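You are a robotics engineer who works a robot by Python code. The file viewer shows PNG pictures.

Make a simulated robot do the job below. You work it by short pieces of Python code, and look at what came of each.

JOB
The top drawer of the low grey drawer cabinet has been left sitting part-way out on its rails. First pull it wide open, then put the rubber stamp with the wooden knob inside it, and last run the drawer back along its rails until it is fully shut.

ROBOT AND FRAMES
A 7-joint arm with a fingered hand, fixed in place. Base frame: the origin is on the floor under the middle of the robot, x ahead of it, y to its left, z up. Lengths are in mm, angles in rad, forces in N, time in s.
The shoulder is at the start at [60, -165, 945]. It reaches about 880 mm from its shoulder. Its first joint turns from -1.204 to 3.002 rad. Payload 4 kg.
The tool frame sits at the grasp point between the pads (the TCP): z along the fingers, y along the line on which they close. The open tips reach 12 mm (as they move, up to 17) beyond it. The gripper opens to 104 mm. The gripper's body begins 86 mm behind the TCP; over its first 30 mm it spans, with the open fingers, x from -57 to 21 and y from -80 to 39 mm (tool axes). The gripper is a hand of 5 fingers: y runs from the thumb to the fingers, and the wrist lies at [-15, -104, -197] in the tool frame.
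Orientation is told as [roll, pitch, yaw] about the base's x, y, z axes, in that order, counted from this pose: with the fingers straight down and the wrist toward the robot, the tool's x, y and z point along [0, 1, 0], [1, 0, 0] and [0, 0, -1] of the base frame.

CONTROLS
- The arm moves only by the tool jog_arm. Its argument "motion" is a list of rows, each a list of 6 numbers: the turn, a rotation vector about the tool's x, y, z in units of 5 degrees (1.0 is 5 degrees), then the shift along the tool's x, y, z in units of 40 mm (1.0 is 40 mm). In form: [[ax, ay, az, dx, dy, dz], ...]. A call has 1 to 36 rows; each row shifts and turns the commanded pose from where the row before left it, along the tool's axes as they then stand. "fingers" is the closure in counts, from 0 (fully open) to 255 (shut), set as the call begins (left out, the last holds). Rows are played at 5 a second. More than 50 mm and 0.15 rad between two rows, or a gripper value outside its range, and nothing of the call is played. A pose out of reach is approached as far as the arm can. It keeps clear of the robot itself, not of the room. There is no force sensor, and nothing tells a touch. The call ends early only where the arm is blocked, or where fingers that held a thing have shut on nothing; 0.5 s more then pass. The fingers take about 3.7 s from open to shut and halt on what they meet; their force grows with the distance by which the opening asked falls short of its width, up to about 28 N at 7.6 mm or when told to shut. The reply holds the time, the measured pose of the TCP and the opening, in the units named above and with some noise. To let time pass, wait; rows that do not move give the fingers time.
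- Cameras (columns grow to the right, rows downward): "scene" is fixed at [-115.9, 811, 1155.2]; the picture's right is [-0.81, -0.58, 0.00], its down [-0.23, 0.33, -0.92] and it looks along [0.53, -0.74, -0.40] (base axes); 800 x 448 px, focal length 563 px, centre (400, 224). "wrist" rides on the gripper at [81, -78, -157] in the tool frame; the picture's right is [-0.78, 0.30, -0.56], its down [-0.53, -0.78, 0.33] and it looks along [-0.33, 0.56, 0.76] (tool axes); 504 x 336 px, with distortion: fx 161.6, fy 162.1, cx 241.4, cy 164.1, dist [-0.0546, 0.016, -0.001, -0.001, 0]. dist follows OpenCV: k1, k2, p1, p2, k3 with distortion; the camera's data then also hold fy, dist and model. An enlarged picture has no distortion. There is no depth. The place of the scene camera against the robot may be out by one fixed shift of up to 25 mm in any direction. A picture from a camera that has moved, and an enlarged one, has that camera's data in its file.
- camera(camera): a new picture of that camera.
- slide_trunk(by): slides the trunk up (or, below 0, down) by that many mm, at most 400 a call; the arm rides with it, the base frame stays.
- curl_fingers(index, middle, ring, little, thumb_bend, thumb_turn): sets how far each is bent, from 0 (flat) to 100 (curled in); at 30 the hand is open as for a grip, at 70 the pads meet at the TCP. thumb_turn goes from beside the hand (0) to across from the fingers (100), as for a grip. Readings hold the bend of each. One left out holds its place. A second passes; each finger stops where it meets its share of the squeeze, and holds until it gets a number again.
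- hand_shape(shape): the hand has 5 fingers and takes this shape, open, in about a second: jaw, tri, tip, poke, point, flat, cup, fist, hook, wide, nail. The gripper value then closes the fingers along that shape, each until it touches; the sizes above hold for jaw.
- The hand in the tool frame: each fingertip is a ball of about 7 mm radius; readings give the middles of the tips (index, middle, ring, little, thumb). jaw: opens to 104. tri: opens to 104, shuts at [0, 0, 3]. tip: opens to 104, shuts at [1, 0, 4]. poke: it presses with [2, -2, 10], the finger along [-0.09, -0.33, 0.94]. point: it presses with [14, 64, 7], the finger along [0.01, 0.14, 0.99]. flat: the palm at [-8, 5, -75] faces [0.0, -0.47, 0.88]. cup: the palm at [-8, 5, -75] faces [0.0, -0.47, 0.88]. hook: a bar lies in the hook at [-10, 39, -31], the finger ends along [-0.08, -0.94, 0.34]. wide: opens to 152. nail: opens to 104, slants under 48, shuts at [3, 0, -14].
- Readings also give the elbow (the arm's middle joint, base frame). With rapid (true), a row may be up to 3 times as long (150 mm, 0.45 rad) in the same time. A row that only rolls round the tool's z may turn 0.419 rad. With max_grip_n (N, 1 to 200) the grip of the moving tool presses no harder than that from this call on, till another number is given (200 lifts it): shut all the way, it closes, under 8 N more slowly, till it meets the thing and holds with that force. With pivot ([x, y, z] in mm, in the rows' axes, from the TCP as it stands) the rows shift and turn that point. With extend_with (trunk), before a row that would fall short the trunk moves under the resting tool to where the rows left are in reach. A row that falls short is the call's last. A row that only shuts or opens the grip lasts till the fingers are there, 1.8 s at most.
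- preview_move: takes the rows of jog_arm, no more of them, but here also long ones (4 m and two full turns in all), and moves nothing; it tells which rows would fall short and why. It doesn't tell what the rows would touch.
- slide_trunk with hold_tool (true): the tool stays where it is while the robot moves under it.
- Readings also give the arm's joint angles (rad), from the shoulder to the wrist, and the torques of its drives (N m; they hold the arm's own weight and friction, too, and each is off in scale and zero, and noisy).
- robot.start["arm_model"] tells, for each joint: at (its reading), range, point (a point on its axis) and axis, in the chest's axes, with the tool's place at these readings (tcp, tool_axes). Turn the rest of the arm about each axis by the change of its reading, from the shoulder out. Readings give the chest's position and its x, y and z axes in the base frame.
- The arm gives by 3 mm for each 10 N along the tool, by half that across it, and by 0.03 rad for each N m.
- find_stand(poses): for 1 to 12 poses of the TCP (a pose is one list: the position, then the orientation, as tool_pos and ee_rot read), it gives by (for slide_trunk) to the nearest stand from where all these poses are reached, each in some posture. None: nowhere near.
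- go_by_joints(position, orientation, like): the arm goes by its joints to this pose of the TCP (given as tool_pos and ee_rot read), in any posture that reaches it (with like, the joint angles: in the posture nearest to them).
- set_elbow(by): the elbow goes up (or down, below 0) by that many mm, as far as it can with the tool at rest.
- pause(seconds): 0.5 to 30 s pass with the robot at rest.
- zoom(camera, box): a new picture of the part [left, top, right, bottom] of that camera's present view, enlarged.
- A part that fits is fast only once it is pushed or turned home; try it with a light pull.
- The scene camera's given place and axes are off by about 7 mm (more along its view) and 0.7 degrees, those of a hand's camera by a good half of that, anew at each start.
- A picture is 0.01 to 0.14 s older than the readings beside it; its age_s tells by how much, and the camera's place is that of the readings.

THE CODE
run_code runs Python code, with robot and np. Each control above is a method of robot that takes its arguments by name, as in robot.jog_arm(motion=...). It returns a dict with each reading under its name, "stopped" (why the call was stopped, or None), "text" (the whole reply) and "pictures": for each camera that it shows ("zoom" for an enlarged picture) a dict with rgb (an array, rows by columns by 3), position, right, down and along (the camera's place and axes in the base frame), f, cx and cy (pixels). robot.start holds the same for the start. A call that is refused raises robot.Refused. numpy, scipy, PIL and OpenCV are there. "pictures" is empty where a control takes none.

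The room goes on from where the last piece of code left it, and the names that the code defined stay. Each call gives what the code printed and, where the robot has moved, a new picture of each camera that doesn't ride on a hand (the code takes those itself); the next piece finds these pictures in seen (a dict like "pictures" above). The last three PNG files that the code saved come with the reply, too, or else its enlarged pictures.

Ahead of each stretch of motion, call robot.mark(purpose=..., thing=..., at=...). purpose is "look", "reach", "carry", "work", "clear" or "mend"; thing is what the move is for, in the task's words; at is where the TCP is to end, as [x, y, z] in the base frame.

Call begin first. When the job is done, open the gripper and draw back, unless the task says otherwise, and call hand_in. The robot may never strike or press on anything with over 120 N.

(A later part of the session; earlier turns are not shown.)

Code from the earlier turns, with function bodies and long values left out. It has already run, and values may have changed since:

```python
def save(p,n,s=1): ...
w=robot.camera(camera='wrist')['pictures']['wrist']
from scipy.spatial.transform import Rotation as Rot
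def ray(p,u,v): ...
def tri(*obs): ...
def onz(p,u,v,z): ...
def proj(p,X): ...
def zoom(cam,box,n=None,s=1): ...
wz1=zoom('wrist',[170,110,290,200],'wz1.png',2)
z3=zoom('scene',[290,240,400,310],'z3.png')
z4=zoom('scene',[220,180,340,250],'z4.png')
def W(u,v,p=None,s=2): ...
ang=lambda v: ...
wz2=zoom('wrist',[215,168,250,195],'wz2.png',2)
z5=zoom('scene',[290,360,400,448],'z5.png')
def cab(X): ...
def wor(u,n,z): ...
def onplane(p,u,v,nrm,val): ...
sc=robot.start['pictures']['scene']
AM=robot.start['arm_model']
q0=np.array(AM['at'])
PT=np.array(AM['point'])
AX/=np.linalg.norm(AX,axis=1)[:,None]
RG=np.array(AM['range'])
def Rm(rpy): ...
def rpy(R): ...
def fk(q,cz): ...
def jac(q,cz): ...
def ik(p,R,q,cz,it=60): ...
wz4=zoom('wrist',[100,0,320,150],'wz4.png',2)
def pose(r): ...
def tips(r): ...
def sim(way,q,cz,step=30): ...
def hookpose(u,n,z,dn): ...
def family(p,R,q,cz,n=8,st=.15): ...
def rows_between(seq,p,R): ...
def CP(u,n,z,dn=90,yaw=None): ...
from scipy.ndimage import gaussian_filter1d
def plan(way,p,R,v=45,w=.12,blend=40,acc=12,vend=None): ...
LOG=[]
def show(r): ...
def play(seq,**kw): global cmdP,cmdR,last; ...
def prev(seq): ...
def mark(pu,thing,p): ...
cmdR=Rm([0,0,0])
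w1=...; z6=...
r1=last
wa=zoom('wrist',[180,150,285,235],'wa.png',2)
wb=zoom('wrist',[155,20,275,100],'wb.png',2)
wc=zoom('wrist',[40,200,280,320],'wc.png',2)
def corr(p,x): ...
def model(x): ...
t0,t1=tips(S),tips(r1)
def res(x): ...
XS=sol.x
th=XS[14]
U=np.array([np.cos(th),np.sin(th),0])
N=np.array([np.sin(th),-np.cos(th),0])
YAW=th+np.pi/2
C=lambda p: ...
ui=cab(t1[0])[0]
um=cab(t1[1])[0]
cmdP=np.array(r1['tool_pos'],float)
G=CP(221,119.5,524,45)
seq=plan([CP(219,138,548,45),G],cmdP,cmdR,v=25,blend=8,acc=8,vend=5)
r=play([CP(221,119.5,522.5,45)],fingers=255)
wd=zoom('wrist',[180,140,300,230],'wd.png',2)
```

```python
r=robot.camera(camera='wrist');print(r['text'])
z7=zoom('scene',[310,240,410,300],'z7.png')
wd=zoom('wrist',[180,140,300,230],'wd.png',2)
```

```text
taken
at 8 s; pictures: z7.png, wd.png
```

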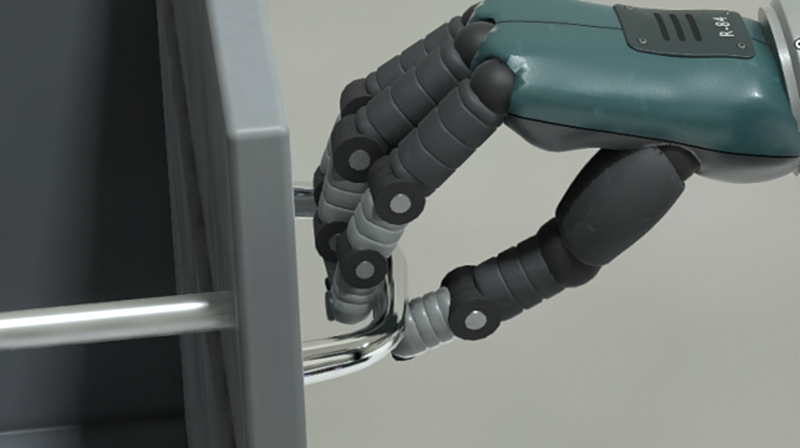

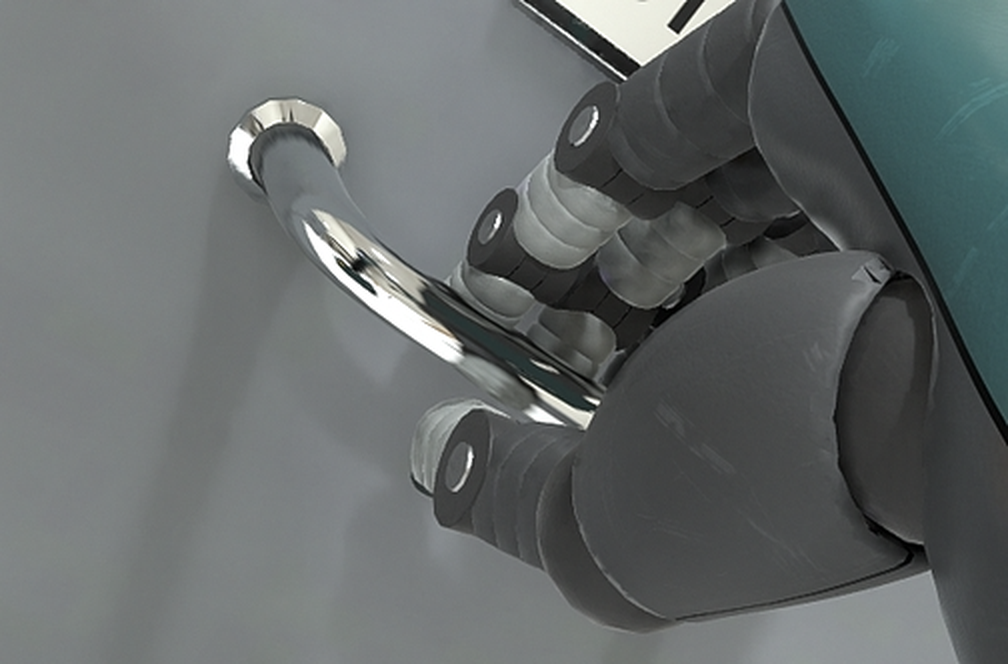

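```python
mark('work','top drawer',wor(221,290,522.5))
seq=plan([CP(221,290,522.5,45)],cmdP,cmdR,v=22,acc=4,vend=5)
print(len(seq),prev(seq))
r=play(seq)
print(r['fingertips'])
z8=zoom('scene',[270,160,590,400],'z8.png')
wd=zoom('wrist',[180,140,300,230],'wd.png',2)
print('post',cab(proj and onplane(*W(282,152,C(wd)),N,82+170.5)))
```

```text
13 every row is in reach
t 10.7 stopped None cab [222.6 289.9 522.3] lag [ 1.6 -0.1 -0.2] rot err [-0.002 -0.005 -0.01 ] grip 1.7 bend [69.0, 70.0, 66.0, 70.0, 72.0, 100.0]
  q [0.29, 1.063, -1.044, 1.63, -2.618, -0.476, -2.817] tau [7.35, 10.38, 6.11, 4.54, 0.5, -1.47, 0.38] elb [171.9 759.4 774.3] cz 945.4
[[6.7, 10.0, 3.4], [-10.3, 6.3, 3.5], [-27.3, 13.3, 0.2], [-43.1, 11.4, -13.4], [1.4, -4.6, 2.0]]
post [179.3 252.5 526.4]
at 11 s; pictures: scene, z8.png, wd.png
```

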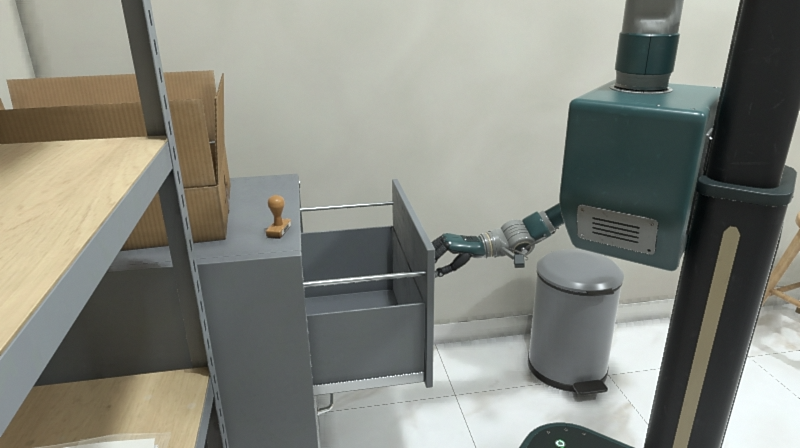

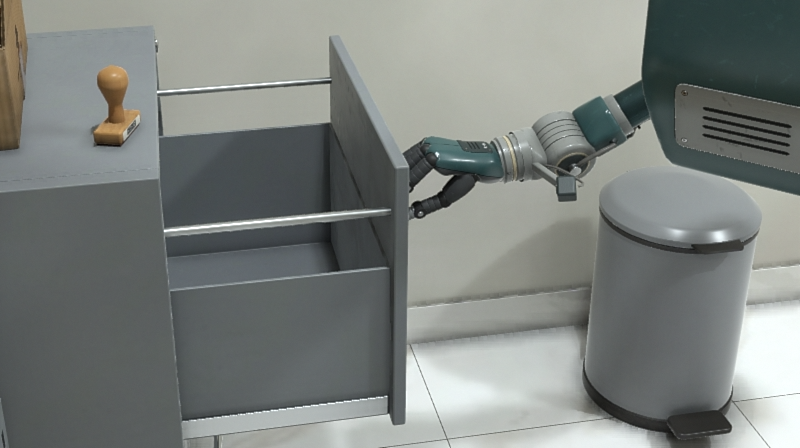

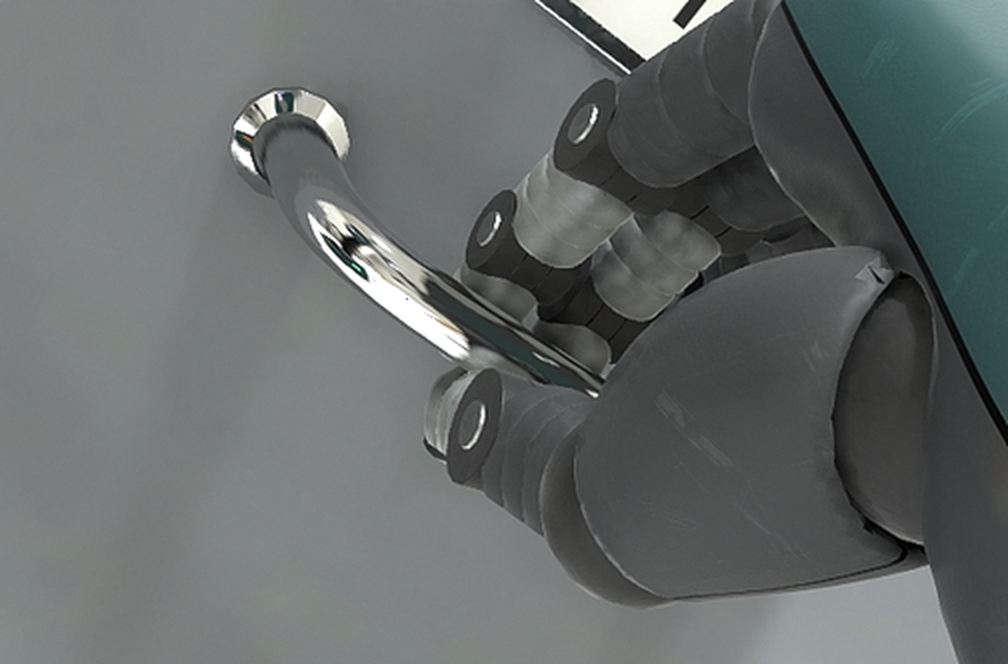

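```python
from scipy.ndimage import map_coordinates
def front_n(n0,lo=-45,hi=25,z=375,p=None):
    if p is None:
        c=proj(C(sc),wor(24.8,n0,z));p=zoom('scene',[int(c[0]-60),int(c[1]-34),int(c[0]+60),int(c[1]+34)])
    p=C(p);g=np.asarray(p['rgb'],float).mean(2);ns=np.arange(n0+lo,n0+hi,.25);v=0
    for dz in (-4,0,4):
        uv=np.array([proj(p,wor(24.8,n,z+dz)) for n in ns]);v=v+map_coordinates(g,[uv[:,1],uv[:,0]],order=1)
    d=np.gradient(gaussian_filter1d(v,2));return float(ns[np.argmax(d)])
print('front',front_n(251),'start',front_n(80,p=z5))
print(prev([CP(221,n,522.5,45) for n in range(315,600,25)]))
nn=290;off0=nn-front_n(251)
mark('work','top drawer',wor(221,465,522.5))
while nn<460:
    nn+=25
    r=play([CP(221,nn-12,522.5,45),CP(221,nn,522.5,45)])
    fn=front_n(nn-off0);lag=nn-cab(r['tool_pos'])[1]
    print('   front',fn,'slip',nn-off0-fn)
    if r['stopped'] or lag>1.8 or nn-off0-fn>3.5: break
z8=zoom('scene',[270,160,620,420],'z8.png')
wd=zoom('wrist',[180,140,300,230],'wd.png',2)
```

```text
front 252.0 start 80.75
every row is in reach
t 11.6 stopped None cab [221.7 315.  522.8] lag [0.7 0.  0.3] rot err [-0.001 -0.004 -0.008] grip 1.7 bend [69.0, 70.0, 66.0, 69.0, 71.0, 100.0]
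  q [0.239, 1.115, -1.03, 1.651, -2.599, -0.524, -2.833] tau [8.03, 10.21, 5.92, 5.08, 0.27, -1.98, 0.43] elb [170.2 771.3 788.4] cz 945.4
   front 277.75 slip -0.75
t 12.4 stopped None cab [222.8 340.9 521.7] lag [ 1.8  0.9 -0.8] rot err [-0.002 -0.004 -0.006] grip 1.6 bend [69.0, 70.0, 66.0, 69.0, 71.0, 100.0]
  q [0.188, 1.168, -1.019, 1.662, -2.581, -0.579, -2.845] tau [7.69, 10.2, 6.13, 5.08, 0.3, -2.05, 0.39] elb [168.4 782.7 800.3] cz 945.9
   front 302.75 slip -0.75
t 13.2 stopped None cab [222.  364.7 522.3] lag [ 1.  -0.3 -0.2] rot err [-0.002  0.    -0.007] grip 1.0 bend [70.0, 71.0, 67.0, 70.0, 70.0, 100.0]
  q [0.143, 1.215, -1.016, 1.669, -2.564, -0.637, -2.859] tau [5.99, 11.89, 5.89, 5.28, 0.28, -2.18, 0.38] elb [168.3 794.9 815.7] cz 945.9
   front 327.5 slip -0.5
t 14.0 stopped None cab [221.7 389.6 521.2] lag [ 0.7 -0.4 -1.3] rot err [-0.001  0.001 -0.007] grip 1.1 bend [70.0, 71.0, 67.0, 70.0, 70.0, 100.0]
  q [0.096, 1.262, -1.012, 1.67, -2.546, -0.7, -2.873] tau [5.72, 12.38, 5.85, 4.96, 0.23, -2.32, 0.38] elb [164.  806.7 827.9] cz 945.9
   front 352.75 slip -0.75
t 14.9 stopped None cab [222.8 415.  522.4] lag [ 1.8  0.  -0.1] rot err [-0.002 -0.004 -0.008] grip 2.2 bend [70.0, 71.0, 68.0, 69.0, 70.0, 100.0]
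  q [0.045, 1.307, -1.012, 1.665, -2.522, -0.768, -2.894] tau [5.15, 12.58, 5.66, 5.01, 0.32, -2.23, 0.38] elb [166.3 813.3 840. ] cz 945.9
   front 378.75 slip -1.75
t 15.7 stopped None cab [223.  439.2 521.7] lag [ 2.  -0.8 -0.8] rot err [-0.003 -0.002 -0.011] grip 2.0 bend [70.0, 71.0, 68.0, 68.0, 70.0, 100.0]
  q [0.003, 1.347, -1.019, 1.656, -2.506, -0.838, -2.911] tau [4.57, 13.68, 5.55, 4.09, 0.62, -2.28, 0.41] elb [163.3 817.  852.4] cz 945.9
   front 403.0 slip -1.0
t 16.6 stopped None cab [221.4 464.7 521.7] lag [ 0.4 -0.3 -0.8] rot err [-0.003 -0.002 -0.011] grip 2.1 bend [70.0, 71.0, 68.0, 69.0, 70.0, 100.0]
  q [-0.04, 1.386, -1.03, 1.641, -2.491, -0.911, -2.923] tau [4.27, 13.1, 4.67, 4.09, 0.31, -2.13, 0.5] elb [165.4 821.5 863.4] cz 944.9
   front 428.75 slip -1.75
at 17 s; pictures: scene, z8.png, wd.png
```

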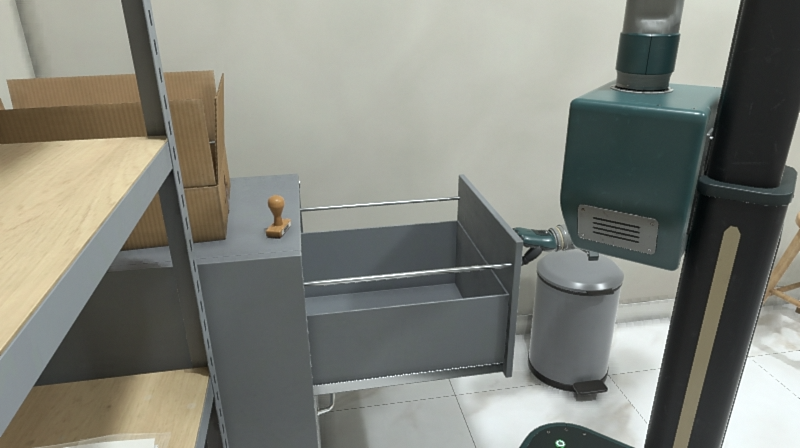

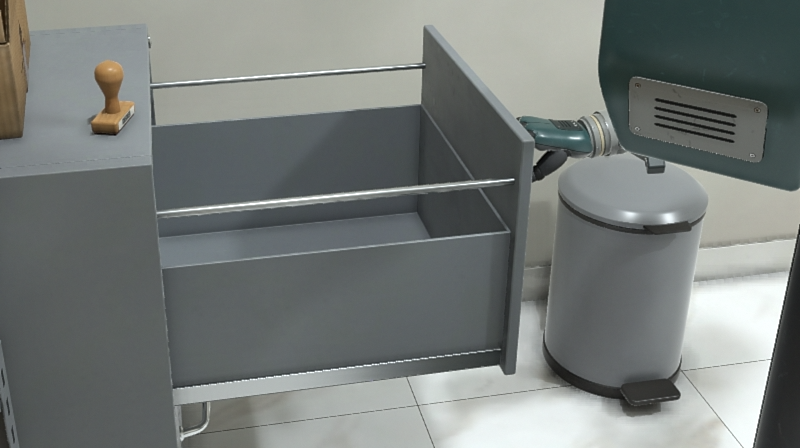

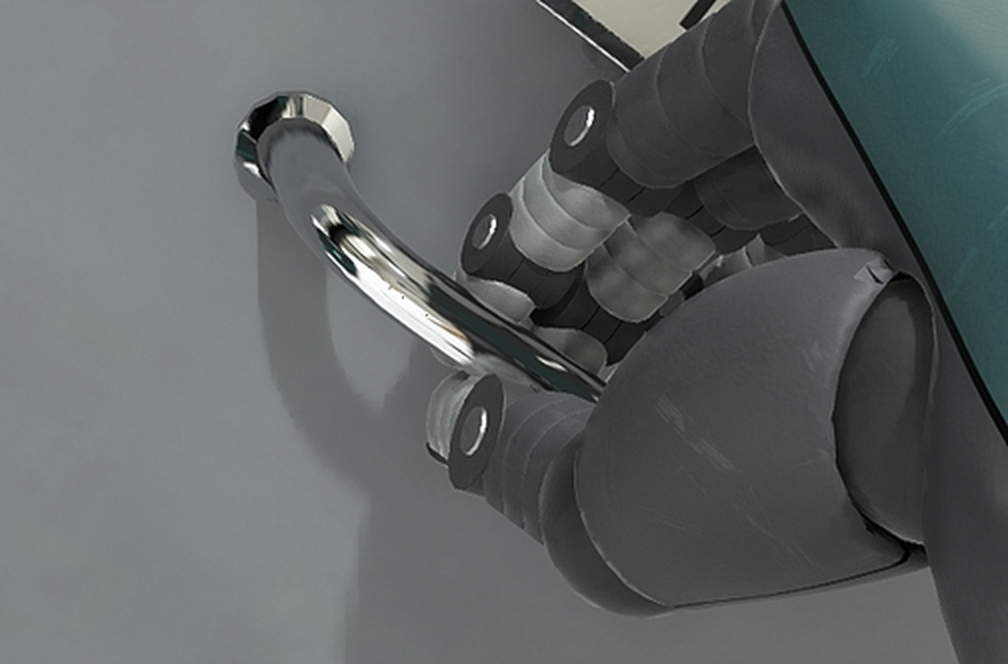

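```python
print('bin edge',cab(onz(C(z8),545,335,0)),cab(tri((C(sc),580,268),(C(w),566/2,570/2))[0]))
mark('work','top drawer',wor(221,545,522.5))
while nn<580:
    nn+=20
    r=play([CP(221,nn-10,522.5,45),CP(221,nn,522.5,45)])
    fn=front_n(nn-off0,hi=10);lag=nn-cab(r['tool_pos'])[1]
    print('   front',fn,'slip',nn-off0-fn)
    if r['stopped'] or lag>1.8 or min(r['bend'][:2])<67 or (nn<510 and nn-off0-fn>2): break
z8=zoom('scene',[270,160,620,420],'z8.png')
wd=zoom('wrist',[180,140,300,230],'wd.png',2)
```

```text
bin edge [542.9 705.4   0. ] [435.9 788.4 374.8]
t 17.5 stopped None cab [222.2 484.2 521.7] lag [ 1.2 -0.8 -0.8] rot err [-0.004 -0.001 -0.011] grip 2.1 bend [70.0, 71.0, 68.0, 69.0, 70.0, 100.0]
  q [-0.07, 1.41, -1.04, 1.623, -2.48, -0.969, -2.93] tau [4.11, 13.69, 4.58, 3.71, 0.2, -2.15, 0.49] elb [163.4 826.7 874.1] cz 944.9
   front 448.25 slip -1.25
t 18.3 stopped None cab [221.4 504.4 521.6] lag [ 0.4 -0.6 -0.9] rot err [-0.003 -0.    -0.008] grip 2.1 bend [70.0, 71.0, 68.0, 70.0, 70.0, 100.0]
  q [-0.099, 1.433, -1.052, 1.6, -2.47, -1.03, -2.934] tau [3.3, 14.46, 4.36, 2.88, 0.25, -2.21, 0.35] elb [161.8 827.8 878.9] cz 944.9
   front 467.0 slip 0.0
t 19.2 stopped None cab [221.6 524.7 521.5] lag [ 0.6 -0.3 -1. ] rot err [-0.003 -0.    -0.006] grip 1.7 bend [70.0, 71.0, 68.0, 70.0, 70.0, 100.0]
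  q [-0.129, 1.454, -1.066, 1.578, -2.459, -1.089, -2.943] tau [3.09, 14.6, 3.85, 2.76, 0.07, -2.11, 0.38] elb [162.3 832.2 888.3] cz 944.9
   front 487.5 slip -0.5
t 20.1 stopped None cab [221.7 545.1 521.8] lag [ 0.7  0.1 -0.7] rot err [-0.001  0.002 -0.008] grip 2.1 bend [70.0, 71.0, 68.0, 70.0, 71.0, 100.0]
  q [-0.155, 1.471, -1.082, 1.552, -2.454, -1.148, -2.946] tau [3.78, 15.84, 4.24, 2.39, 0.36, -2.44, 0.36] elb [161.2 832.2 894.2] cz 944.8
   front 507.5 slip -0.5
t 21.0 stopped None cab [222.5 563.7 521.5] lag [ 1.5 -1.3 -1. ] rot err [-0.002 -0.001 -0.008] grip 1.7 bend [70.0, 71.0, 68.0, 69.0, 71.0, 100.0]
  q [-0.183, 1.482, -1.1, 1.517, -2.447, -1.213, -2.953] tau [2.36, 15.43, 3.25, 1.96, 0.08, -2.17, 0.4] elb [161.9 833.1 901.1] cz 944.9
   front 528.0 slip -1.0
t 21.9 stopped None cab [221.8 574.8 521.3] lag [  0.8 -10.2  -1.2] rot err [-0.01   0.006 -0.013] grip 0.6 bend [67.0, 70.0, 65.0, 67.0, 73.0, 100.0]
  q [-0.199, 1.48, -1.107, 1.485, -2.447, -1.26, -2.951] tau [-3.95, 20.78, -1.71, -4.26, 0.01, -1.88, 0.31] elb [162.7 833.2 893.4] cz 944.5
   front 534.25 slip 12.75
at 22 s; pictures: scene, z8.png, wd.png
```

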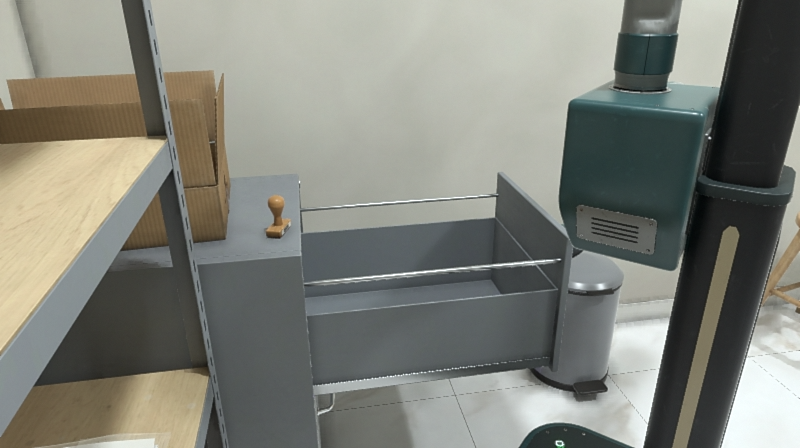

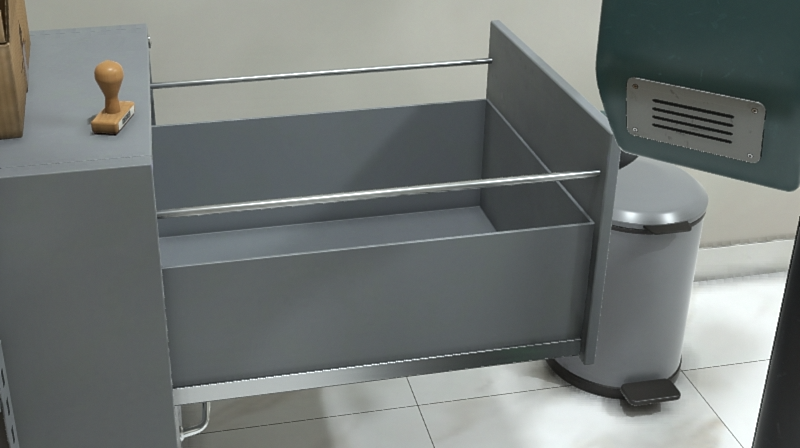

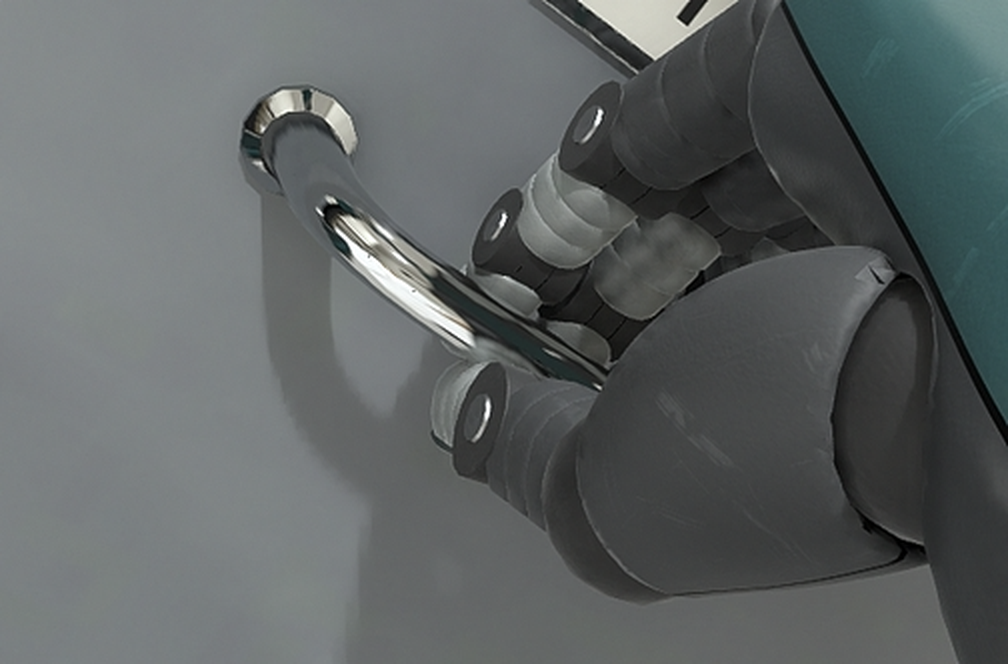

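```python
H=XS[16]
K=model(XS)['K'];print('K',cab(K))
def onvert(p,u,v,X):
    o,d=ray(p,u,v);nr=(X-o)*[1,1,0];nr/=np.linalg.norm(nr);return o+d*((X-o)@nr)/(d@nr)
for q in [(321,153),(430,150),(373,96),(361,238),(409,236)]: print('z4',q,cab(onvert(C(z4),*q,K)))
for q in [(660,255),(776,300),(748,225),(634,355),(677,395),(668,235),(778,285)]: print('wb',q,cab(onvert(*W(*q,p=C(wb)),K)))
print('base',[cab(onz(C(z4),*q,H)).tolist() for q in [(320,372),(404,376),(467,299)]],[cab(onz(*W(*q,p=C(wz1)),H+19)).tolist() for q in [(395,229),(391,278),(497,297)]])
print('box',cab(onz(*W(355,112,C(wz1)),H)),cab(onz(*W(730,76,C(wz1)),H)),'flap',cab(tri(W(690,372,C(wz4)),(C(sc),217,100))[0]),cab(tri(W(906,403,C(wz4)),(C(sc),224,73),W(693,172,C(w1)))[0]))
print('drawer floor',cab(onplane(C(z8),480,206,U,467.3-39)),cab(onplane(C(z8),165,238,U,467.3-39)),'side top',cab(onplane(C(z8),487,100,U,467.3-36)),cab(onplane(C(z8),592,224,U,36)))
print('floor tri',[cab(onplane(*W(560,390,C(wz1)),U,uu)).tolist()+cab(onplane(C(z3),150,370,U,uu)).tolist() for uu in (420,428,436)])
print('rods',cab(tri(W(318,515,C(wz1)),(C(z3),330,267))[0]))
for (p1,R1,a),(p2,R2,b) in zip(LOG[:-1],LOG[1:]):
    qa,qb=np.array(a['joint angles']),np.array(b['joint angles']);v=np.linalg.svd(jac((qa+qb)/2,945))[2][-1];v*=np.sign(v[0])
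    print(round(float((qb-qa)@v),3),round(np.linalg.norm(qb-qa),3),v.round(2))
```

```text
K [105.1 -38.8 773.2]
z4 (321, 153) [104.1 -54.4 771.9]
z4 (430, 150) [106.2 -23.  769.6]
z4 (373, 96) [105.2 -37.8 788.2]
z4 (361, 238) [104.7 -45.6 743.7]
z4 (409, 236) [105.6 -31.7 742.8]
wb (660, 255) [ 92.3 -38.2 767. ]
wb (776, 300) [121.  -39.5 779.5]
wb (748, 225) [105.3 -38.8 787.2]
wb (634, 355) [100.3 -38.6 745.3]
wb (677, 395) [114.3 -39.2 745.5]
wb (668, 235) [ 91.2 -38.2 771.7]
wb (778, 285) [119.3 -39.4 782.4]
base [[87.3, -60.5, 708.9], [79.5, -35.8, 708.9], [133.4, -17.6, 708.9]] [[80.7, -61.2, 727.9], [68.6, -34.6, 727.9], [128.3, -16.2, 727.9]]
box [  93.8 -140.4  708.9] [ 408.9 -162.2  708.9] flap [ 102.1 -121.1  972.6] [ 411.2 -145.2  968.1]
drawer floor [428.3 515.2 369.4] [428.3  -0.6 367.4] side top [431.3 517.1 558.4] [ 36.  515.5 560.5]
floor tri [[420.0, -33.0, 384.4, 420.0, -7.3, 374.0], [428.0, -35.2, 374.4, 428.0, -7.5, 369.3], [436.0, -37.3, 364.3, 436.0, -7.7, 364.6]]
rods [ 37.5  58.7 628.7]
0.107 0.471 [ 0.16  0.06 -0.26 -0.    0.73 -0.06 -0.61]
-0.001 0.008 [ 0.2   0.06 -0.34 -0.    0.73 -0.08 -0.55]
-0.004 0.637 [ 0.28  0.09 -0.44 -0.    0.68 -0.1  -0.5 ]
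0.0 0.094 [ 0.4   0.11 -0.57 -0.    0.56 -0.12 -0.41]
-0.003 0.096 [ 0.44  0.11 -0.61 -0.    0.51 -0.12 -0.37]
0.001 0.09 [ 0.48  0.11 -0.65 -0.    0.46 -0.12 -0.33]
-0.004 0.094 [ 0.52  0.11 -0.68 -0.    0.4  -0.12 -0.28]
-0.003 0.101 [ 0.55  0.1  -0.71 -0.    0.34 -0.11 -0.24]
-0.001 0.095 [ 0.58  0.09 -0.72 -0.    0.29 -0.1  -0.2 ]
-0.003 0.097 [ 0.61  0.07 -0.73 -0.    0.23 -0.09 -0.16]
-0.002 0.074 [ 0.62  0.06 -0.74 -0.    0.19 -0.08 -0.13]
-0.002 0.077 [ 0.64  0.05 -0.74 -0.    0.16 -0.07 -0.11]
-0.002 0.076 [ 0.65  0.05 -0.74 -0.    0.14 -0.06 -0.09]
-0.001 0.074 [ 0.66  0.04 -0.74 -0.    0.11 -0.05 -0.07]
-0.001 0.082 [ 0.66  0.03 -0.74 -0.    0.1  -0.05 -0.06]
-0.004 0.06 [ 0.66  0.03 -0.74 -0.    0.09 -0.05 -0.06]
at 22 s; pictures: none, as the robot has not moved
```

```python
def ik2(p,R,q,cz):
    q=np.array(q,float)
    v=np.linalg.svd(jac(q,cz))[2][-1]
    g=np.clip(RG[:,0]+.2-q,0,None)-np.clip(q-RG[:,1]+.2,0,None)
    q=np.clip(q+.3*v*(v@g),RG[:,0],RG[:,1])
    for _ in range(40):
        pp,RR,P,A=fk(q,cz);e=np.r_[(p-pp)/1000,Rot.from_matrix(R@RR.T).as_rotvec()]
        if np.linalg.norm(e)<1e-4:break
        J=jac(q,cz)
        for k in range(3):
            dq=J.T@np.linalg.solve(J@J.T+1e-5*np.eye(6),e)
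            bad=((q<=RG[:,0]+1e-6)&(dq<0))|((q>=RG[:,1]-1e-6)&(dq>0))
            if not bad.any():break
            J[:,bad]=0
        q=np.clip(q+dq*min(1,.1/np.abs(dq).max()),RG[:,0],RG[:,1])
    return q,np.linalg.norm(e)
def boxes(nf):
    return {'front':([25,nf-15,358],[443,nf,685]),'rodL':([33,0,624],[42,nf,633]),'rodR':([425,0,624],[434,nf,633]),'sideL':([32,0,360],[38,nf,560]),'sideR':([429,0,360],[435,nf,560]),'cab':([0,-650,0],[467,0,709]),'box':([90,-600,709],[415,-121,975]),'post':([-75,-215,0],[-35,-170,2000])}
def clear(q,cz,nf):
    p,R,P,A=fk(q,cz);sp=[]
    for a,b,rad,nm in ((P[1],P[3],55,'upper'),(P[3],P[5],45,'fore'),(P[5],p+R@[-15,-10,-95],42,'hand')):
        sp+=[(a+(b-a)*s,rad,nm) for s in np.linspace(0,1,9)]
    sp+=[(P[3],65,'elbow'),(P[5],55,'wrist'),(p+R@[88,-88,-170],28,'cam')]
    best=(1e9,)
    for X,rad,nm in sp:
        c=cab(X)
        for k,(lo,hi) in boxes(nf).items():
            d=np.linalg.norm(c-np.clip(c,lo,hi))-rad
            if d<best[0]:best=(round(d),nm,k)
    return best
def simseq(seq,q,cz=945,nf=534,every=3):
    for i,(p,R) in enumerate(seq):
        q,e=ik2(p,R,q,cz);c=clear(q,cz,nf(p) if callable(nf) else nf)
        if i%every==0 or i==len(seq)-1 or e>1e-3 or c[0]<25: print(i,cab(p).round(),q.round(2),'e%.3f'%e,'elb',cab(fk(q,cz)[2][3]).round(),c)
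    return q
qn=np.array(last['joint angles'])
def job(yg,yp,place,dng=90):
    a=CP(221,573,522.5,45)
    s1=plan([CP(221,600,552,45),CP(225,615,640,45),CP(235,600,775,48),CP(230,380,810,62),CP(125,10,860,dng,yg),CP(103,-38.8,825,dng,yg)],*a,blend=22)
    q=simseq(s1,qn);print('grasp')
    s2=plan([CP(103,-38.8,773,dng,yg)],*s1[-1]);q=simseq(s2,q,every=9);print('carry')
    s3=plan([CP(105,-35,815,dng,yg),CP(place[0],place[1],815,dng,yp),CP(*place,432,dng,yp)],*s2[-1],blend=22);q=simseq(s3,q)
    return s1,s2,s3,q
s1,s2,s3,qq=job(YAW-.15,YAW-.15,(215,140))
```

```text
0 [221. 578. 529.] [-0.21  1.51 -1.11  1.51 -2.43 -1.26 -2.95] e0.000 elb [164. 833. 904.] (77, 'hand', 'front')
3 [224. 611. 618.] [-0.27  1.79 -1.19  1.69 -2.3  -1.42 -3.  ] e0.000 elb [178. 816. 998.] (109, 'hand', 'front')
6 [233. 601. 751.] [-0.2   2.22 -1.27  1.94 -2.21 -1.51 -2.9 ] e0.000 elb [ 156.  764. 1129.] (147, 'hand', 'front')
9 [232. 482. 794.] [-0.21  2.48 -0.93  2.19 -2.01 -1.17 -2.79] e0.000 elb [ 129.  705. 1194.] (140, 'hand', 'front')
12 [221. 350. 814.] [-0.25  2.57 -0.4   2.27 -1.74 -0.68 -2.66] e0.000 elb [ 122.  668. 1213.] (197, 'hand', 'front')
15 [185. 222. 831.] [-0.45  2.57  0.25  2.16 -1.24 -0.09 -2.81] e0.000 elb [ 153.  622. 1196.] (230, 'upper', 'front')
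18 [149.  95. 849.] [-1.07  2.57  1.19  1.79 -1.61  0.73 -2.49] e0.000 elb [ 230.  528. 1080.] (196, 'hand', 'box')
19 [137.  52. 854.] [-1.15  2.57  1.32  1.75 -1.61  0.88 -2.53] e0.046 elb [ 236.  521. 1061.] (192, 'hand', 'box')
20 [124.  10. 854.] [-1.15  2.57  1.34  1.74 -1.58  0.93 -2.54] e0.097 elb [ 236.  521. 1062.] (195, 'hand', 'box')
21 [113. -17. 840.] [-1.15  2.57  1.31  1.76 -1.59  0.91 -2.52] e0.128 elb [ 236.  521. 1061.] (197, 'hand', 'box')
22 [106. -32. 830.] [-1.15  2.57  1.3   1.77 -1.61  0.89 -2.5 ] e0.145 elb [ 236.  521. 1061.] (198, 'hand', 'box')
23 [103. -39. 825.] [-1.15  2.57  1.29  1.77 -1.61  0.88 -2.49] e0.152 elb [ 236.  521. 1061.] (198, 'hand', 'box')
grasp
0 [103. -39. 817.] [-1.15  2.57  1.27  1.78 -1.62  0.87 -2.49] e0.153 elb [ 236.  521. 1060.] (198, 'hand', 'box')
1 [103. -39. 799.] [-1.15  2.57  1.24  1.79 -1.64  0.84 -2.47] e0.155 elb [ 236.  521. 1060.] (197, 'hand', 'cab')
2 [103. -39. 781.] [-1.15  2.57  1.2   1.8  -1.66  0.8  -2.45] e0.158 elb [ 237.  521. 1059.] (187, 'hand', 'cab')
3 [103. -39. 773.] [-1.15  2.57  1.19  1.81 -1.67  0.79 -2.44] e0.159 elb [ 237.  521. 1059.] (183, 'hand', 'cab')
carry
0 [104. -38. 781.] [-1.15  2.57  1.2   1.8  -1.66  0.8  -2.45] e0.157 elb [ 237.  521. 1059.] (187, 'hand', 'cab')
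1 [107. -32. 800.] [-1.15  2.57  1.24  1.79 -1.64  0.84 -2.47] e0.148 elb [ 236.  521. 1060.] (197, 'hand', 'cab')
2 [121.  -9. 814.] [-1.15  2.57  1.26  1.76 -1.61  0.86 -2.51] e0.121 elb [ 236.  521. 1060.] (198, 'hand', 'box')
3 [144.  28. 815.] [-1.15  2.57  1.24  1.74 -1.59  0.85 -2.54] e0.080 elb [ 236.  521. 1060.] (196, 'hand', 'box')
4 [168.  65. 815.] [-1.15  2.57  1.22  1.7  -1.56  0.83 -2.59] e0.040 elb [ 237.  521. 1059.] (194, 'hand', 'cab')
6 [212. 136. 801.] [-1.15  2.46  1.15  1.73 -1.54  0.78 -2.69] e0.000 elb [ 246.  556. 1051.] (196, 'hand', 'cab')
9 [215. 140. 669.] [-1.15  2.57  0.75  1.76 -1.79  0.39 -2.41] e0.015 elb [ 240.  524. 1051.] (134, 'hand', 'cab')
10 [215. 140. 624.] [-1.15  2.57  0.66  1.8  -1.98  0.31 -2.23] e0.041 elb [ 241.  525. 1050.] (145, 'hand', 'cab')
11 [215. 140. 580.] [-1.15  2.57  0.58  1.82 -2.22  0.25 -2.  ] e0.070 elb [ 241.  526. 1049.] (155, 'cam', 'rodL')
12 [215. 140. 536.] [-1.15  2.57  0.51  1.85 -2.5   0.22 -1.72] e0.102 elb [ 242.  527. 1048.] (141, 'cam', 'rodL')
13 [215. 140. 492.] [-1.15  2.57  0.45  1.86 -2.79  0.21 -1.44] e0.136 elb [ 242.  528. 1047.] (130, 'cam', 'rodL')
14 [215. 140. 460.] [-1.15  2.57  0.43  1.87 -2.86  0.21 -1.38] e0.161 elb [ 242.  528. 1047.] (127, 'cam', 'rodL')
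15 [215. 140. 440.] [-1.15  2.57  0.43  1.87 -2.86  0.21 -1.38] e0.178 elb [ 242.  528. 1047.] (126, 'cam', 'rodL')
16 [215. 140. 432.] [-1.15  2.57  0.42  1.87 -2.86  0.21 -1.38] e0.185 elb [ 242.  528. 1047.] (126, 'cam', 'rodL')
at 22 s; pictures: none, as the robot has not moved
```

```python
def runq(seq,q,cz=945):
    em=0
    for p,R in seq: q,e=ik2(p,R,q,cz);em=max(em,e)
    return q,em
a=CP(221,573,522.5,45)
pre=CP(108,-20,850,90,YAW-.15)
for top in [(225,612,600,45),(228,612,680,45),(235,600,770,45)]:
    s1=plan([CP(221,600,552,45),CP(225,615,min(640,top[2]-10),45),CP(*top)],*a,blend=22)
    qa,e=runq(s1,qn);print('top',top,qa.round(2),e)
    for like in ([1.7,.13,-1.5,1.2,-1.9,1.2,-2.5],[2,.05,-2,1.2,-1.5,.8,-2.5]):
        qb,e=ik(*pre,like,945);print(' end',qb.round(2))
        for s in np.linspace(0,1,9):
            q=qa+(qb-qa)*s;p,R,P,A=fk(q,945)
            print('   ',cab(p).round(),np.degrees(rpy(R)).round(),'elb',cab(P[3]).round(),'wr',cab(P[5]).round(),clear(q,945,534))
```

```text
top (225, 612, 600, 45) [-0.27  1.74 -1.18  1.64 -2.32 -1.4  -2.99] 1.5445200846544815e-05
 end [ 1.69  0.19 -1.44  1.29 -1.8   1.18 -2.62]
    [225. 612. 600.] [  0. -45.  45.] elb [176. 821. 980.] wr [240. 825. 666.] (110, 'hand', 'front')
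    [266. 547. 539.] [  2. -42.  34.] elb [170. 830. 917.] wr [248. 757. 615.] (44, 'hand', 'front')
    [299. 456. 500.] [  7. -39.  24.] elb [176. 807. 856.] wr [265. 660. 586.] (-42, 'hand', 'front')
    [317. 343. 493.] [ 14. -35.  18.] elb [192. 756. 810.] wr [284. 542. 589.] (-46, 'wrist', 'front')
    [315. 223. 522.] [ 18. -29.  16.] elb [214. 684. 790.] wr [295. 418. 631.] (-39, 'fore', 'front')
    [288. 114. 583.] [ 20. -23.  20.] elb [233. 601. 801.] wr [290. 299. 709.] (42, 'fore', 'front')
    [239.  32. 668.] [ 17. -16.  26.] elb [240. 517. 842.] wr [259. 199. 815.] (44, 'hand', 'cab')
    [176. -13. 760.] [11. -9. 33.] elb [228. 444. 909.] wr [198. 126. 934.] (95, 'hand', 'box')
    [108. -20. 850.] [ 0. -0. 36.] elb [192. 389. 989.] wr [ 107.   86. 1047.] (71, 'hand', 'box')
 end [ 2.01  0.15 -1.93  1.29 -1.38  0.85 -2.61]
    [225. 612. 600.] [  0. -45.  45.] elb [176. 821. 980.] wr [240. 825. 666.] (110, 'hand', 'front')
    [266. 549. 542.] [  5. -44.  30.] elb [169. 830. 915.] wr [242. 761. 611.] (49, 'hand', 'front')
    [296. 452. 505.] [ 14. -41.  17.] elb [179. 802. 854.] wr [256. 660. 577.] (-42, 'hand', 'front')
    [306. 330. 501.] [ 23. -37.  10.] elb [201. 744. 814.] wr [273. 537. 580.] (-52, 'wrist', 'front')
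    [292. 202. 535.] [ 28. -31.  11.] elb [228. 664. 807.] wr [285. 406. 625.] (-27, 'fore', 'front')
    [256.  91. 601.] [ 28. -24.  18.] elb [247. 577. 838.] wr [278. 285. 709.] (71, 'fore', 'front')
    [206.  15. 683.] [ 23. -18.  27.] elb [248. 498. 902.] wr [247. 188. 819.] (38, 'hand', 'cab')
    [153. -20. 768.] [14. -9. 35.] elb [222. 436. 990.] wr [189. 121. 938.] (89, 'hand', 'box')
    [108. -20. 850.] [-0. -0. 36.] elb [ 167.  399. 1082.] wr [ 107.   86. 1047.] (71, 'hand', 'box')
top (228, 612, 680, 45) [-0.23  1.98 -1.25  1.8  -2.25 -1.48 -2.97] 8.351913563585717e-05
 end [ 1.69  0.19 -1.44  1.29 -1.8   1.18 -2.62]
    [228. 612. 680.] [ -0. -45.  45.] elb [ 174.  797. 1058.] wr [243. 825. 746.] (120, 'hand', 'front')
    [269. 567. 608.] [  1. -42.  34.] elb [168. 829. 988.] wr [251. 777. 683.] (64, 'hand', 'front')
    [305. 488. 554.] [  7. -40.  24.] elb [174. 824. 914.] wr [268. 693. 638.] (-16, 'hand', 'front')
    [326. 382. 530.] [ 13. -35.  17.] elb [192. 784. 853.] wr [288. 581. 624.] (-42, 'hand', 'front')
    [326. 260. 542.] [ 18. -30.  16.] elb [216. 714. 817.] wr [303. 455. 650.] (-38, 'fore', 'front')
    [301. 143. 592.] [ 20. -23.  19.] elb [238. 628. 815.] wr [299. 328. 717.] (46, 'fore', 'front')
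    [251.  50. 670.] [ 17. -17.  25.] elb [246. 536. 848.] wr [269. 218. 817.] (63, 'hand', 'cab')
    [184.  -6. 760.] [11. -9. 32.] elb [232. 453. 910.] wr [205. 135. 933.] (100, 'hand', 'cab')
    [108. -20. 850.] [ 0. -0. 36.] elb [192. 389. 989.] wr [ 107.   86. 1047.] (71, 'hand', 'box')
 end [ 2.01  0.15 -1.93  1.29 -1.38  0.85 -2.61]
    [228. 612. 680.] [ -0. -45.  45.] elb [ 174.  797. 1058.] wr [243. 825. 746.] (120, 'hand', 'front')
    [272. 572. 612.] [  4. -44.  30.] elb [166. 832. 986.] wr [244. 783. 679.] (72, 'hand', 'front')
    [304. 491. 558.] [ 13. -42.  16.] elb [175. 823. 912.] wr [257. 698. 628.] (-8, 'hand', 'front')
    [318. 375. 534.] [ 23. -37.   8.] elb [198. 775. 854.] wr [277. 581. 611.] (-42, 'hand', 'front')
    [307. 243. 551.] [ 29. -31.   9.] elb [228. 698. 830.] wr [292. 448. 640.] (-36, 'fore', 'front')
    [272. 122. 606.] [ 29. -24.  16.] elb [251. 606. 848.] wr [289. 318. 713.] (66, 'fore', 'front')
    [219.  34. 683.] [ 24. -17.  26.] elb [254. 517. 906.] wr [259. 209. 818.] (54, 'hand', 'cab')
    [161. -12. 768.] [14. -9. 34.] elb [227. 445. 990.] wr [197. 130. 936.] (98, 'hand', 'box')
    [108. -20. 850.] [-0. -0. 36.] elb [ 167.  399. 1082.] wr [ 107.   86. 1047.] (71, 'hand', 'box')
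top (235, 600, 770, 45) [-0.17  2.24 -1.28  1.94 -2.21 -1.55 -2.87] 7.074341042353703e-05
 end [ 1.69  0.19 -1.44  1.29 -1.8   1.18 -2.62]
    [235. 600. 770.] [ -0. -45.  45.] elb [ 149.  765. 1136.] wr [250. 813. 836.] (160, 'hand', 'front')
    [284. 578. 693.] [  1. -43.  34.] elb [ 149.  822. 1063.] wr [260. 788. 764.] (95, 'hand', 'front')
    [324. 517. 626.] [  6. -41.  22.] elb [161. 838. 978.] wr [279. 722. 703.] (14, 'hand', 'front')
    [350. 419. 583.] [ 13. -37.  14.] elb [185. 810. 901.] wr [302. 619. 672.] (-42, 'hand', 'front')
    [352. 297. 578.] [ 19. -31.  12.] elb [214. 745. 849.] wr [318. 493. 681.] (-29, 'wrist', 'front')
    [326. 172. 613.] [ 20. -24.  16.] elb [240. 656. 833.] wr [316. 360. 734.] (53, 'hand', 'rodR')
    [272.  68. 680.] [ 18. -17.  23.] elb [251. 556. 857.] wr [283. 239. 824.] (85, 'hand', 'cab')
    [195.   2. 765.] [11. -9. 31.] elb [237. 463. 913.] wr [214. 144. 936.] (105, 'hand', 'cab')
    [108. -20. 850.] [ 0. -0. 36.] elb [192. 389. 989.] wr [ 107.   86. 1047.] (71, 'hand', 'box')
 end [ 2.01  0.15 -1.93  1.29 -1.38  0.85 -2.61]
    [235. 600. 770.] [ -0. -45.  45.] elb [ 149.  765. 1136.] wr [250. 813. 836.] (160, 'hand', 'front')
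    [288. 586. 698.] [  3. -46.  28.] elb [ 146.  826. 1061.] wr [252. 798. 760.] (105, 'hand', 'front')
    [327. 525. 629.] [ 14. -44.  12.] elb [159. 840. 973.] wr [267. 732. 692.] (27, 'hand', 'front')
    [345. 418. 585.] [ 25. -39.   3.] elb [188. 806. 898.] wr [289. 623. 655.] (-42, 'hand', 'front')
    [337. 283. 583.] [ 31. -32.   3.] elb [224. 732. 858.] wr [307. 489. 666.] (-40, 'fore', 'front')
    [299. 152. 624.] [ 32. -25.  11.] elb [252. 636. 862.] wr [306. 351. 726.] (65, 'fore', 'front')
    [240.  52. 693.] [ 26. -18.  22.] elb [259. 538. 912.] wr [274. 230. 823.] (76, 'hand', 'cab')
    [171.  -5. 772.] [15. -9. 32.] elb [231. 455. 992.] wr [207. 140. 939.] (106, 'hand', 'box')
    [108. -20. 850.] [-0. -0. 36.] elb [ 167.  399. 1082.] wr [ 107.   86. 1047.] (71, 'hand', 'box')
at 22 s; pictures: none, as the robot has not moved
```

```python
KX=[np.array([[0,-a[2],a[1]],[a[2],0,-a[0]],[-a[1],a[0],0]]) for a in AX];KK=[k@k for k in KX];I3=np.eye(3);TCP0=np.array(AM['tcp']);TA=np.array(AM['tool_axes']).T
def fk(q,cz):
    R=I3;t=np.array([1.8,0,cz]);P=np.empty((7,3));A=np.empty((7,3));d=q-q0;s=np.sin(d);c=1-np.cos(d)
    for i in range(7):
        P[i]=R@PT[i]+t;A[i]=R@AX[i];R=R@(I3+s[i]*KX[i]+c[i]*KK[i]);t=P[i]-R@PT[i]
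    return R@TCP0+t,R@TA,P,A
def summ(name,seq,q,cz,nf=534,pr=True):
    em=0;cm=(1e9,);mg=9;jm=0;L=0
    for p,R in seq:
        q2,e=ik2(p,R,q,cz);jm=max(jm,np.abs(q2-q).max());q=q2;em=max(em,e);cm=min(cm,clear(q,cz,nf(p) if callable(nf) else nf));mg=min(mg,np.minimum(q-RG[:,0],RG[:,1]-q).min())
    if pr:print('  ',name,len(seq),q.round(2),'err %.3f lim %.2f dq %.2f'%(em,mg,jm),'elb',cab(fk(q,cz)[2][3]).round(),cm)
    return q
def job(dz,yg,yp,place):
    cz=945+dz
    s0=plan([CP(222,595,550,45)],*a);q=summ('rel',s0,qn,945)
    b=CP(222,595,550+dz,45)
    s1=plan([CP(226,592,max(765,555+dz),45),CP(230,380,775,50),CP(125,10,860,90,yg),CP(103,-38.8,825,90,yg)],*b,blend=20);q=summ('reach',s1,q,cz)
    s2=plan([CP(103,-38.8,773,90,yg)],*s1[-1]);q=summ('down',s2,q,cz)
    s3=plan([CP(105,-35,815,90,yg),CP(place[0],place[1],815,90,yp),CP(*place,432,90,yp)],*s2[-1],blend=22);q=summ('carry',s3,q,cz)
    s4=plan([CP(*place,560,90,yp),CP(225,400,760,55),CP(230,600,760,45),CP(225,585,650,45),CP(222,555,645,45)],*s3[-1],blend=22);q=summ('out',s4,q,cz)
    s5=plan([CP(222,20,645,45)],*s4[-1]);q=summ('push',s5,q,cz,nf=lambda p:cab(p)[1]-20)
for dz in (100,135,170,200):
    print(dz);job(dz,YAW-.15,YAW-.15,(205,180))
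```

```text
100
   rel 3 [-0.24  1.58 -1.13  1.54 -2.39 -1.32 -2.97] err 0.000 lim 0.04 dq 0.05 elb [169. 832. 928.] (76, 'hand', 'front')
   reach 21 [ 1.72  0.12 -1.88  1.26 -1.72  0.79 -2.49] err 0.000 lim 0.01 dq 1.32 elb [ 177.  371. 1089.] (52, 'hand', 'box')
   down 4 [ 1.64  0.1  -1.93  1.23 -1.79  0.72 -2.45] err 0.000 lim 0.50 dq 0.03 elb [ 175.  365. 1062.] (52, 'hand', 'box')
   carry 18 [ 0.98  0.45 -1.97  1.07 -2.59  0.18 -2.22] err 0.000 lim 0.27 dq 0.14 elb [198. 504. 863.] (35, 'cam', 'rodL')
   out 20 [ 0.25  1.55 -1.54  1.6  -2.39 -1.2  -2.97] err 0.000 lim 0.00 dq 0.43 elb [ 170.  829. 1018.] (35, 'cam', 'rodL')
   push 16 [ 0.86  0.47 -1.39  1.1  -2.45 -0.28 -2.8 ] err 0.000 lim 0.02 dq 0.12 elb [190. 520. 845.] (52, 'hand', 'cab')
135
   rel 3 [-0.24  1.58 -1.13  1.54 -2.39 -1.32 -2.97] err 0.000 lim 0.04 dq 0.05 elb [169. 832. 928.] (76, 'hand', 'front')
   reach 20 [ 1.45  0.14 -1.56  1.24 -2.02  0.96 -2.56] err 0.000 lim 0.01 dq 0.64 elb [ 183.  377. 1039.] (52, 'hand', 'box')
   down 4 [ 1.37  0.13 -1.6   1.2  -2.08  0.88 -2.55] err 0.000 lim 0.44 dq 0.03 elb [ 176.  376. 1012.] (52, 'hand', 'box')
   carry 18 [ 0.86  0.38 -1.85  0.88 -2.28  0.12 -2.64] err 0.000 lim 0.36 dq 0.16 elb [171. 500. 866.] (35, 'cam', 'rodL')
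   out 20 [-0.04  1.44 -1.23  1.48 -2.44 -1.2  -2.94] err 0.000 lim 0.05 dq 0.32 elb [ 164.  828. 1017.] (35, 'cam', 'rodL')
   push 16 [ 0.8   0.4  -1.32  0.96 -2.67 -0.35 -2.66] err 0.000 lim 0.06 dq 0.12 elb [170. 509. 860.] (52, 'hand', 'cab')
170
   rel 3 [-0.24  1.58 -1.13  1.54 -2.39 -1.32 -2.97] err 0.000 lim 0.04 dq 0.05 elb [169. 832. 928.] (76, 'hand', 'front')
   reach 19 [ 1.27  0.12 -1.38  1.21 -2.2   1.02 -2.64] err 0.000 lim 0.03 dq 0.31 elb [ 170.  380. 1018.] (52, 'hand', 'box')
   down 4 [ 1.2   0.11 -1.41  1.15 -2.24  0.93 -2.65] err 0.000 lim 0.35 dq 0.03 elb [160. 381. 994.] (52, 'hand', 'box')
   carry 18 [ 0.93  0.18 -2.38  0.63 -1.76 -0.13 -2.68] err 0.000 lim 0.02 dq 0.51 elb [142. 443. 901.] (35, 'cam', 'rodL')
   out 20 [-0.03  1.33 -1.23  1.35 -2.49 -1.22 -2.92] err 0.000 lim 0.06 dq 0.49 elb [ 158.  822. 1017.] (35, 'cam', 'rodL')
   push 16 [ 0.78  0.31 -1.34  0.78 -2.69 -0.47 -2.64] err 0.000 lim 0.08 dq 0.13 elb [152. 489. 885.] (52, 'hand', 'cab')
200
   rel 3 [-0.24  1.58 -1.13  1.54 -2.39 -1.32 -2.97] err 0.000 lim 0.04 dq 0.05 elb [169. 832. 928.] (76, 'hand', 'front')
   reach 19 [ 1.17  0.1  -1.3   1.18 -2.29  1.02 -2.69] err 0.000 lim 0.04 dq 0.24 elb [ 158.  382. 1018.] (52, 'hand', 'box')
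   down 4 [ 1.1   0.08 -1.33  1.1  -2.33  0.92 -2.71] err 0.000 lim 0.29 dq 0.04 elb [146. 383. 996.] (52, 'hand', 'box')
   carry 18 [ 0.71 -0.02 -2.57  0.06 -2.44 -0.34 -1.76] err 0.012 lim 0.00 dq 0.74 elb [ 59. 435. 876.] (35, 'cam', 'rodL')
   out 20 [ 0.24  0.67 -2.57  0.03 -1.43 -1.79 -2.55] err 0.230 lim 0.00 dq 0.25 elb [102. 702. 875.] (-50, 'wrist', 'front')
   push 16 [ 0.84 -0.04 -2.55  0.03 -1.64 -0.87 -2.48] err 0.123 lim 0.00 dq 0.08 elb [ 78. 405. 908.] (23, 'hand', 'front')
at 22 s; pictures: none, as the robot has not moved
```

```python
mark('clear','handle of the top drawer',wor(222,595,550))
a=CP(221,573,522.5,45)
seq=[a,a,a,a]+plan([CP(222,595,550,45)],*a,acc=7)
print(prev(seq))
r=play(seq,fingers=185)
print('front',front_n(534,hi=10,lo=-10))
w2=robot.camera(camera='wrist')['pictures']['wrist'];save(w2,'w2.png',2)
```

```text
every row is in reach
t 23.9 stopped None cab [223.3 596.7 549.8] lag [ 1.3  1.7 -0.2] rot err [-0.002  0.001 -0.001] grip 28.7 bend [59.0, 59.0, 59.0, 59.0, 59.0, 100.0]
  q [-0.236, 1.587, -1.133, 1.552, -2.388, -1.311, -2.974] tau [2.01, 14.49, 2.8, 0.55, 0.11, -1.17, 0.04] elb [166.3 831.3 930. ] cz 945.3
front 534.25
at 24 s; pictures: scene, w2.png
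```

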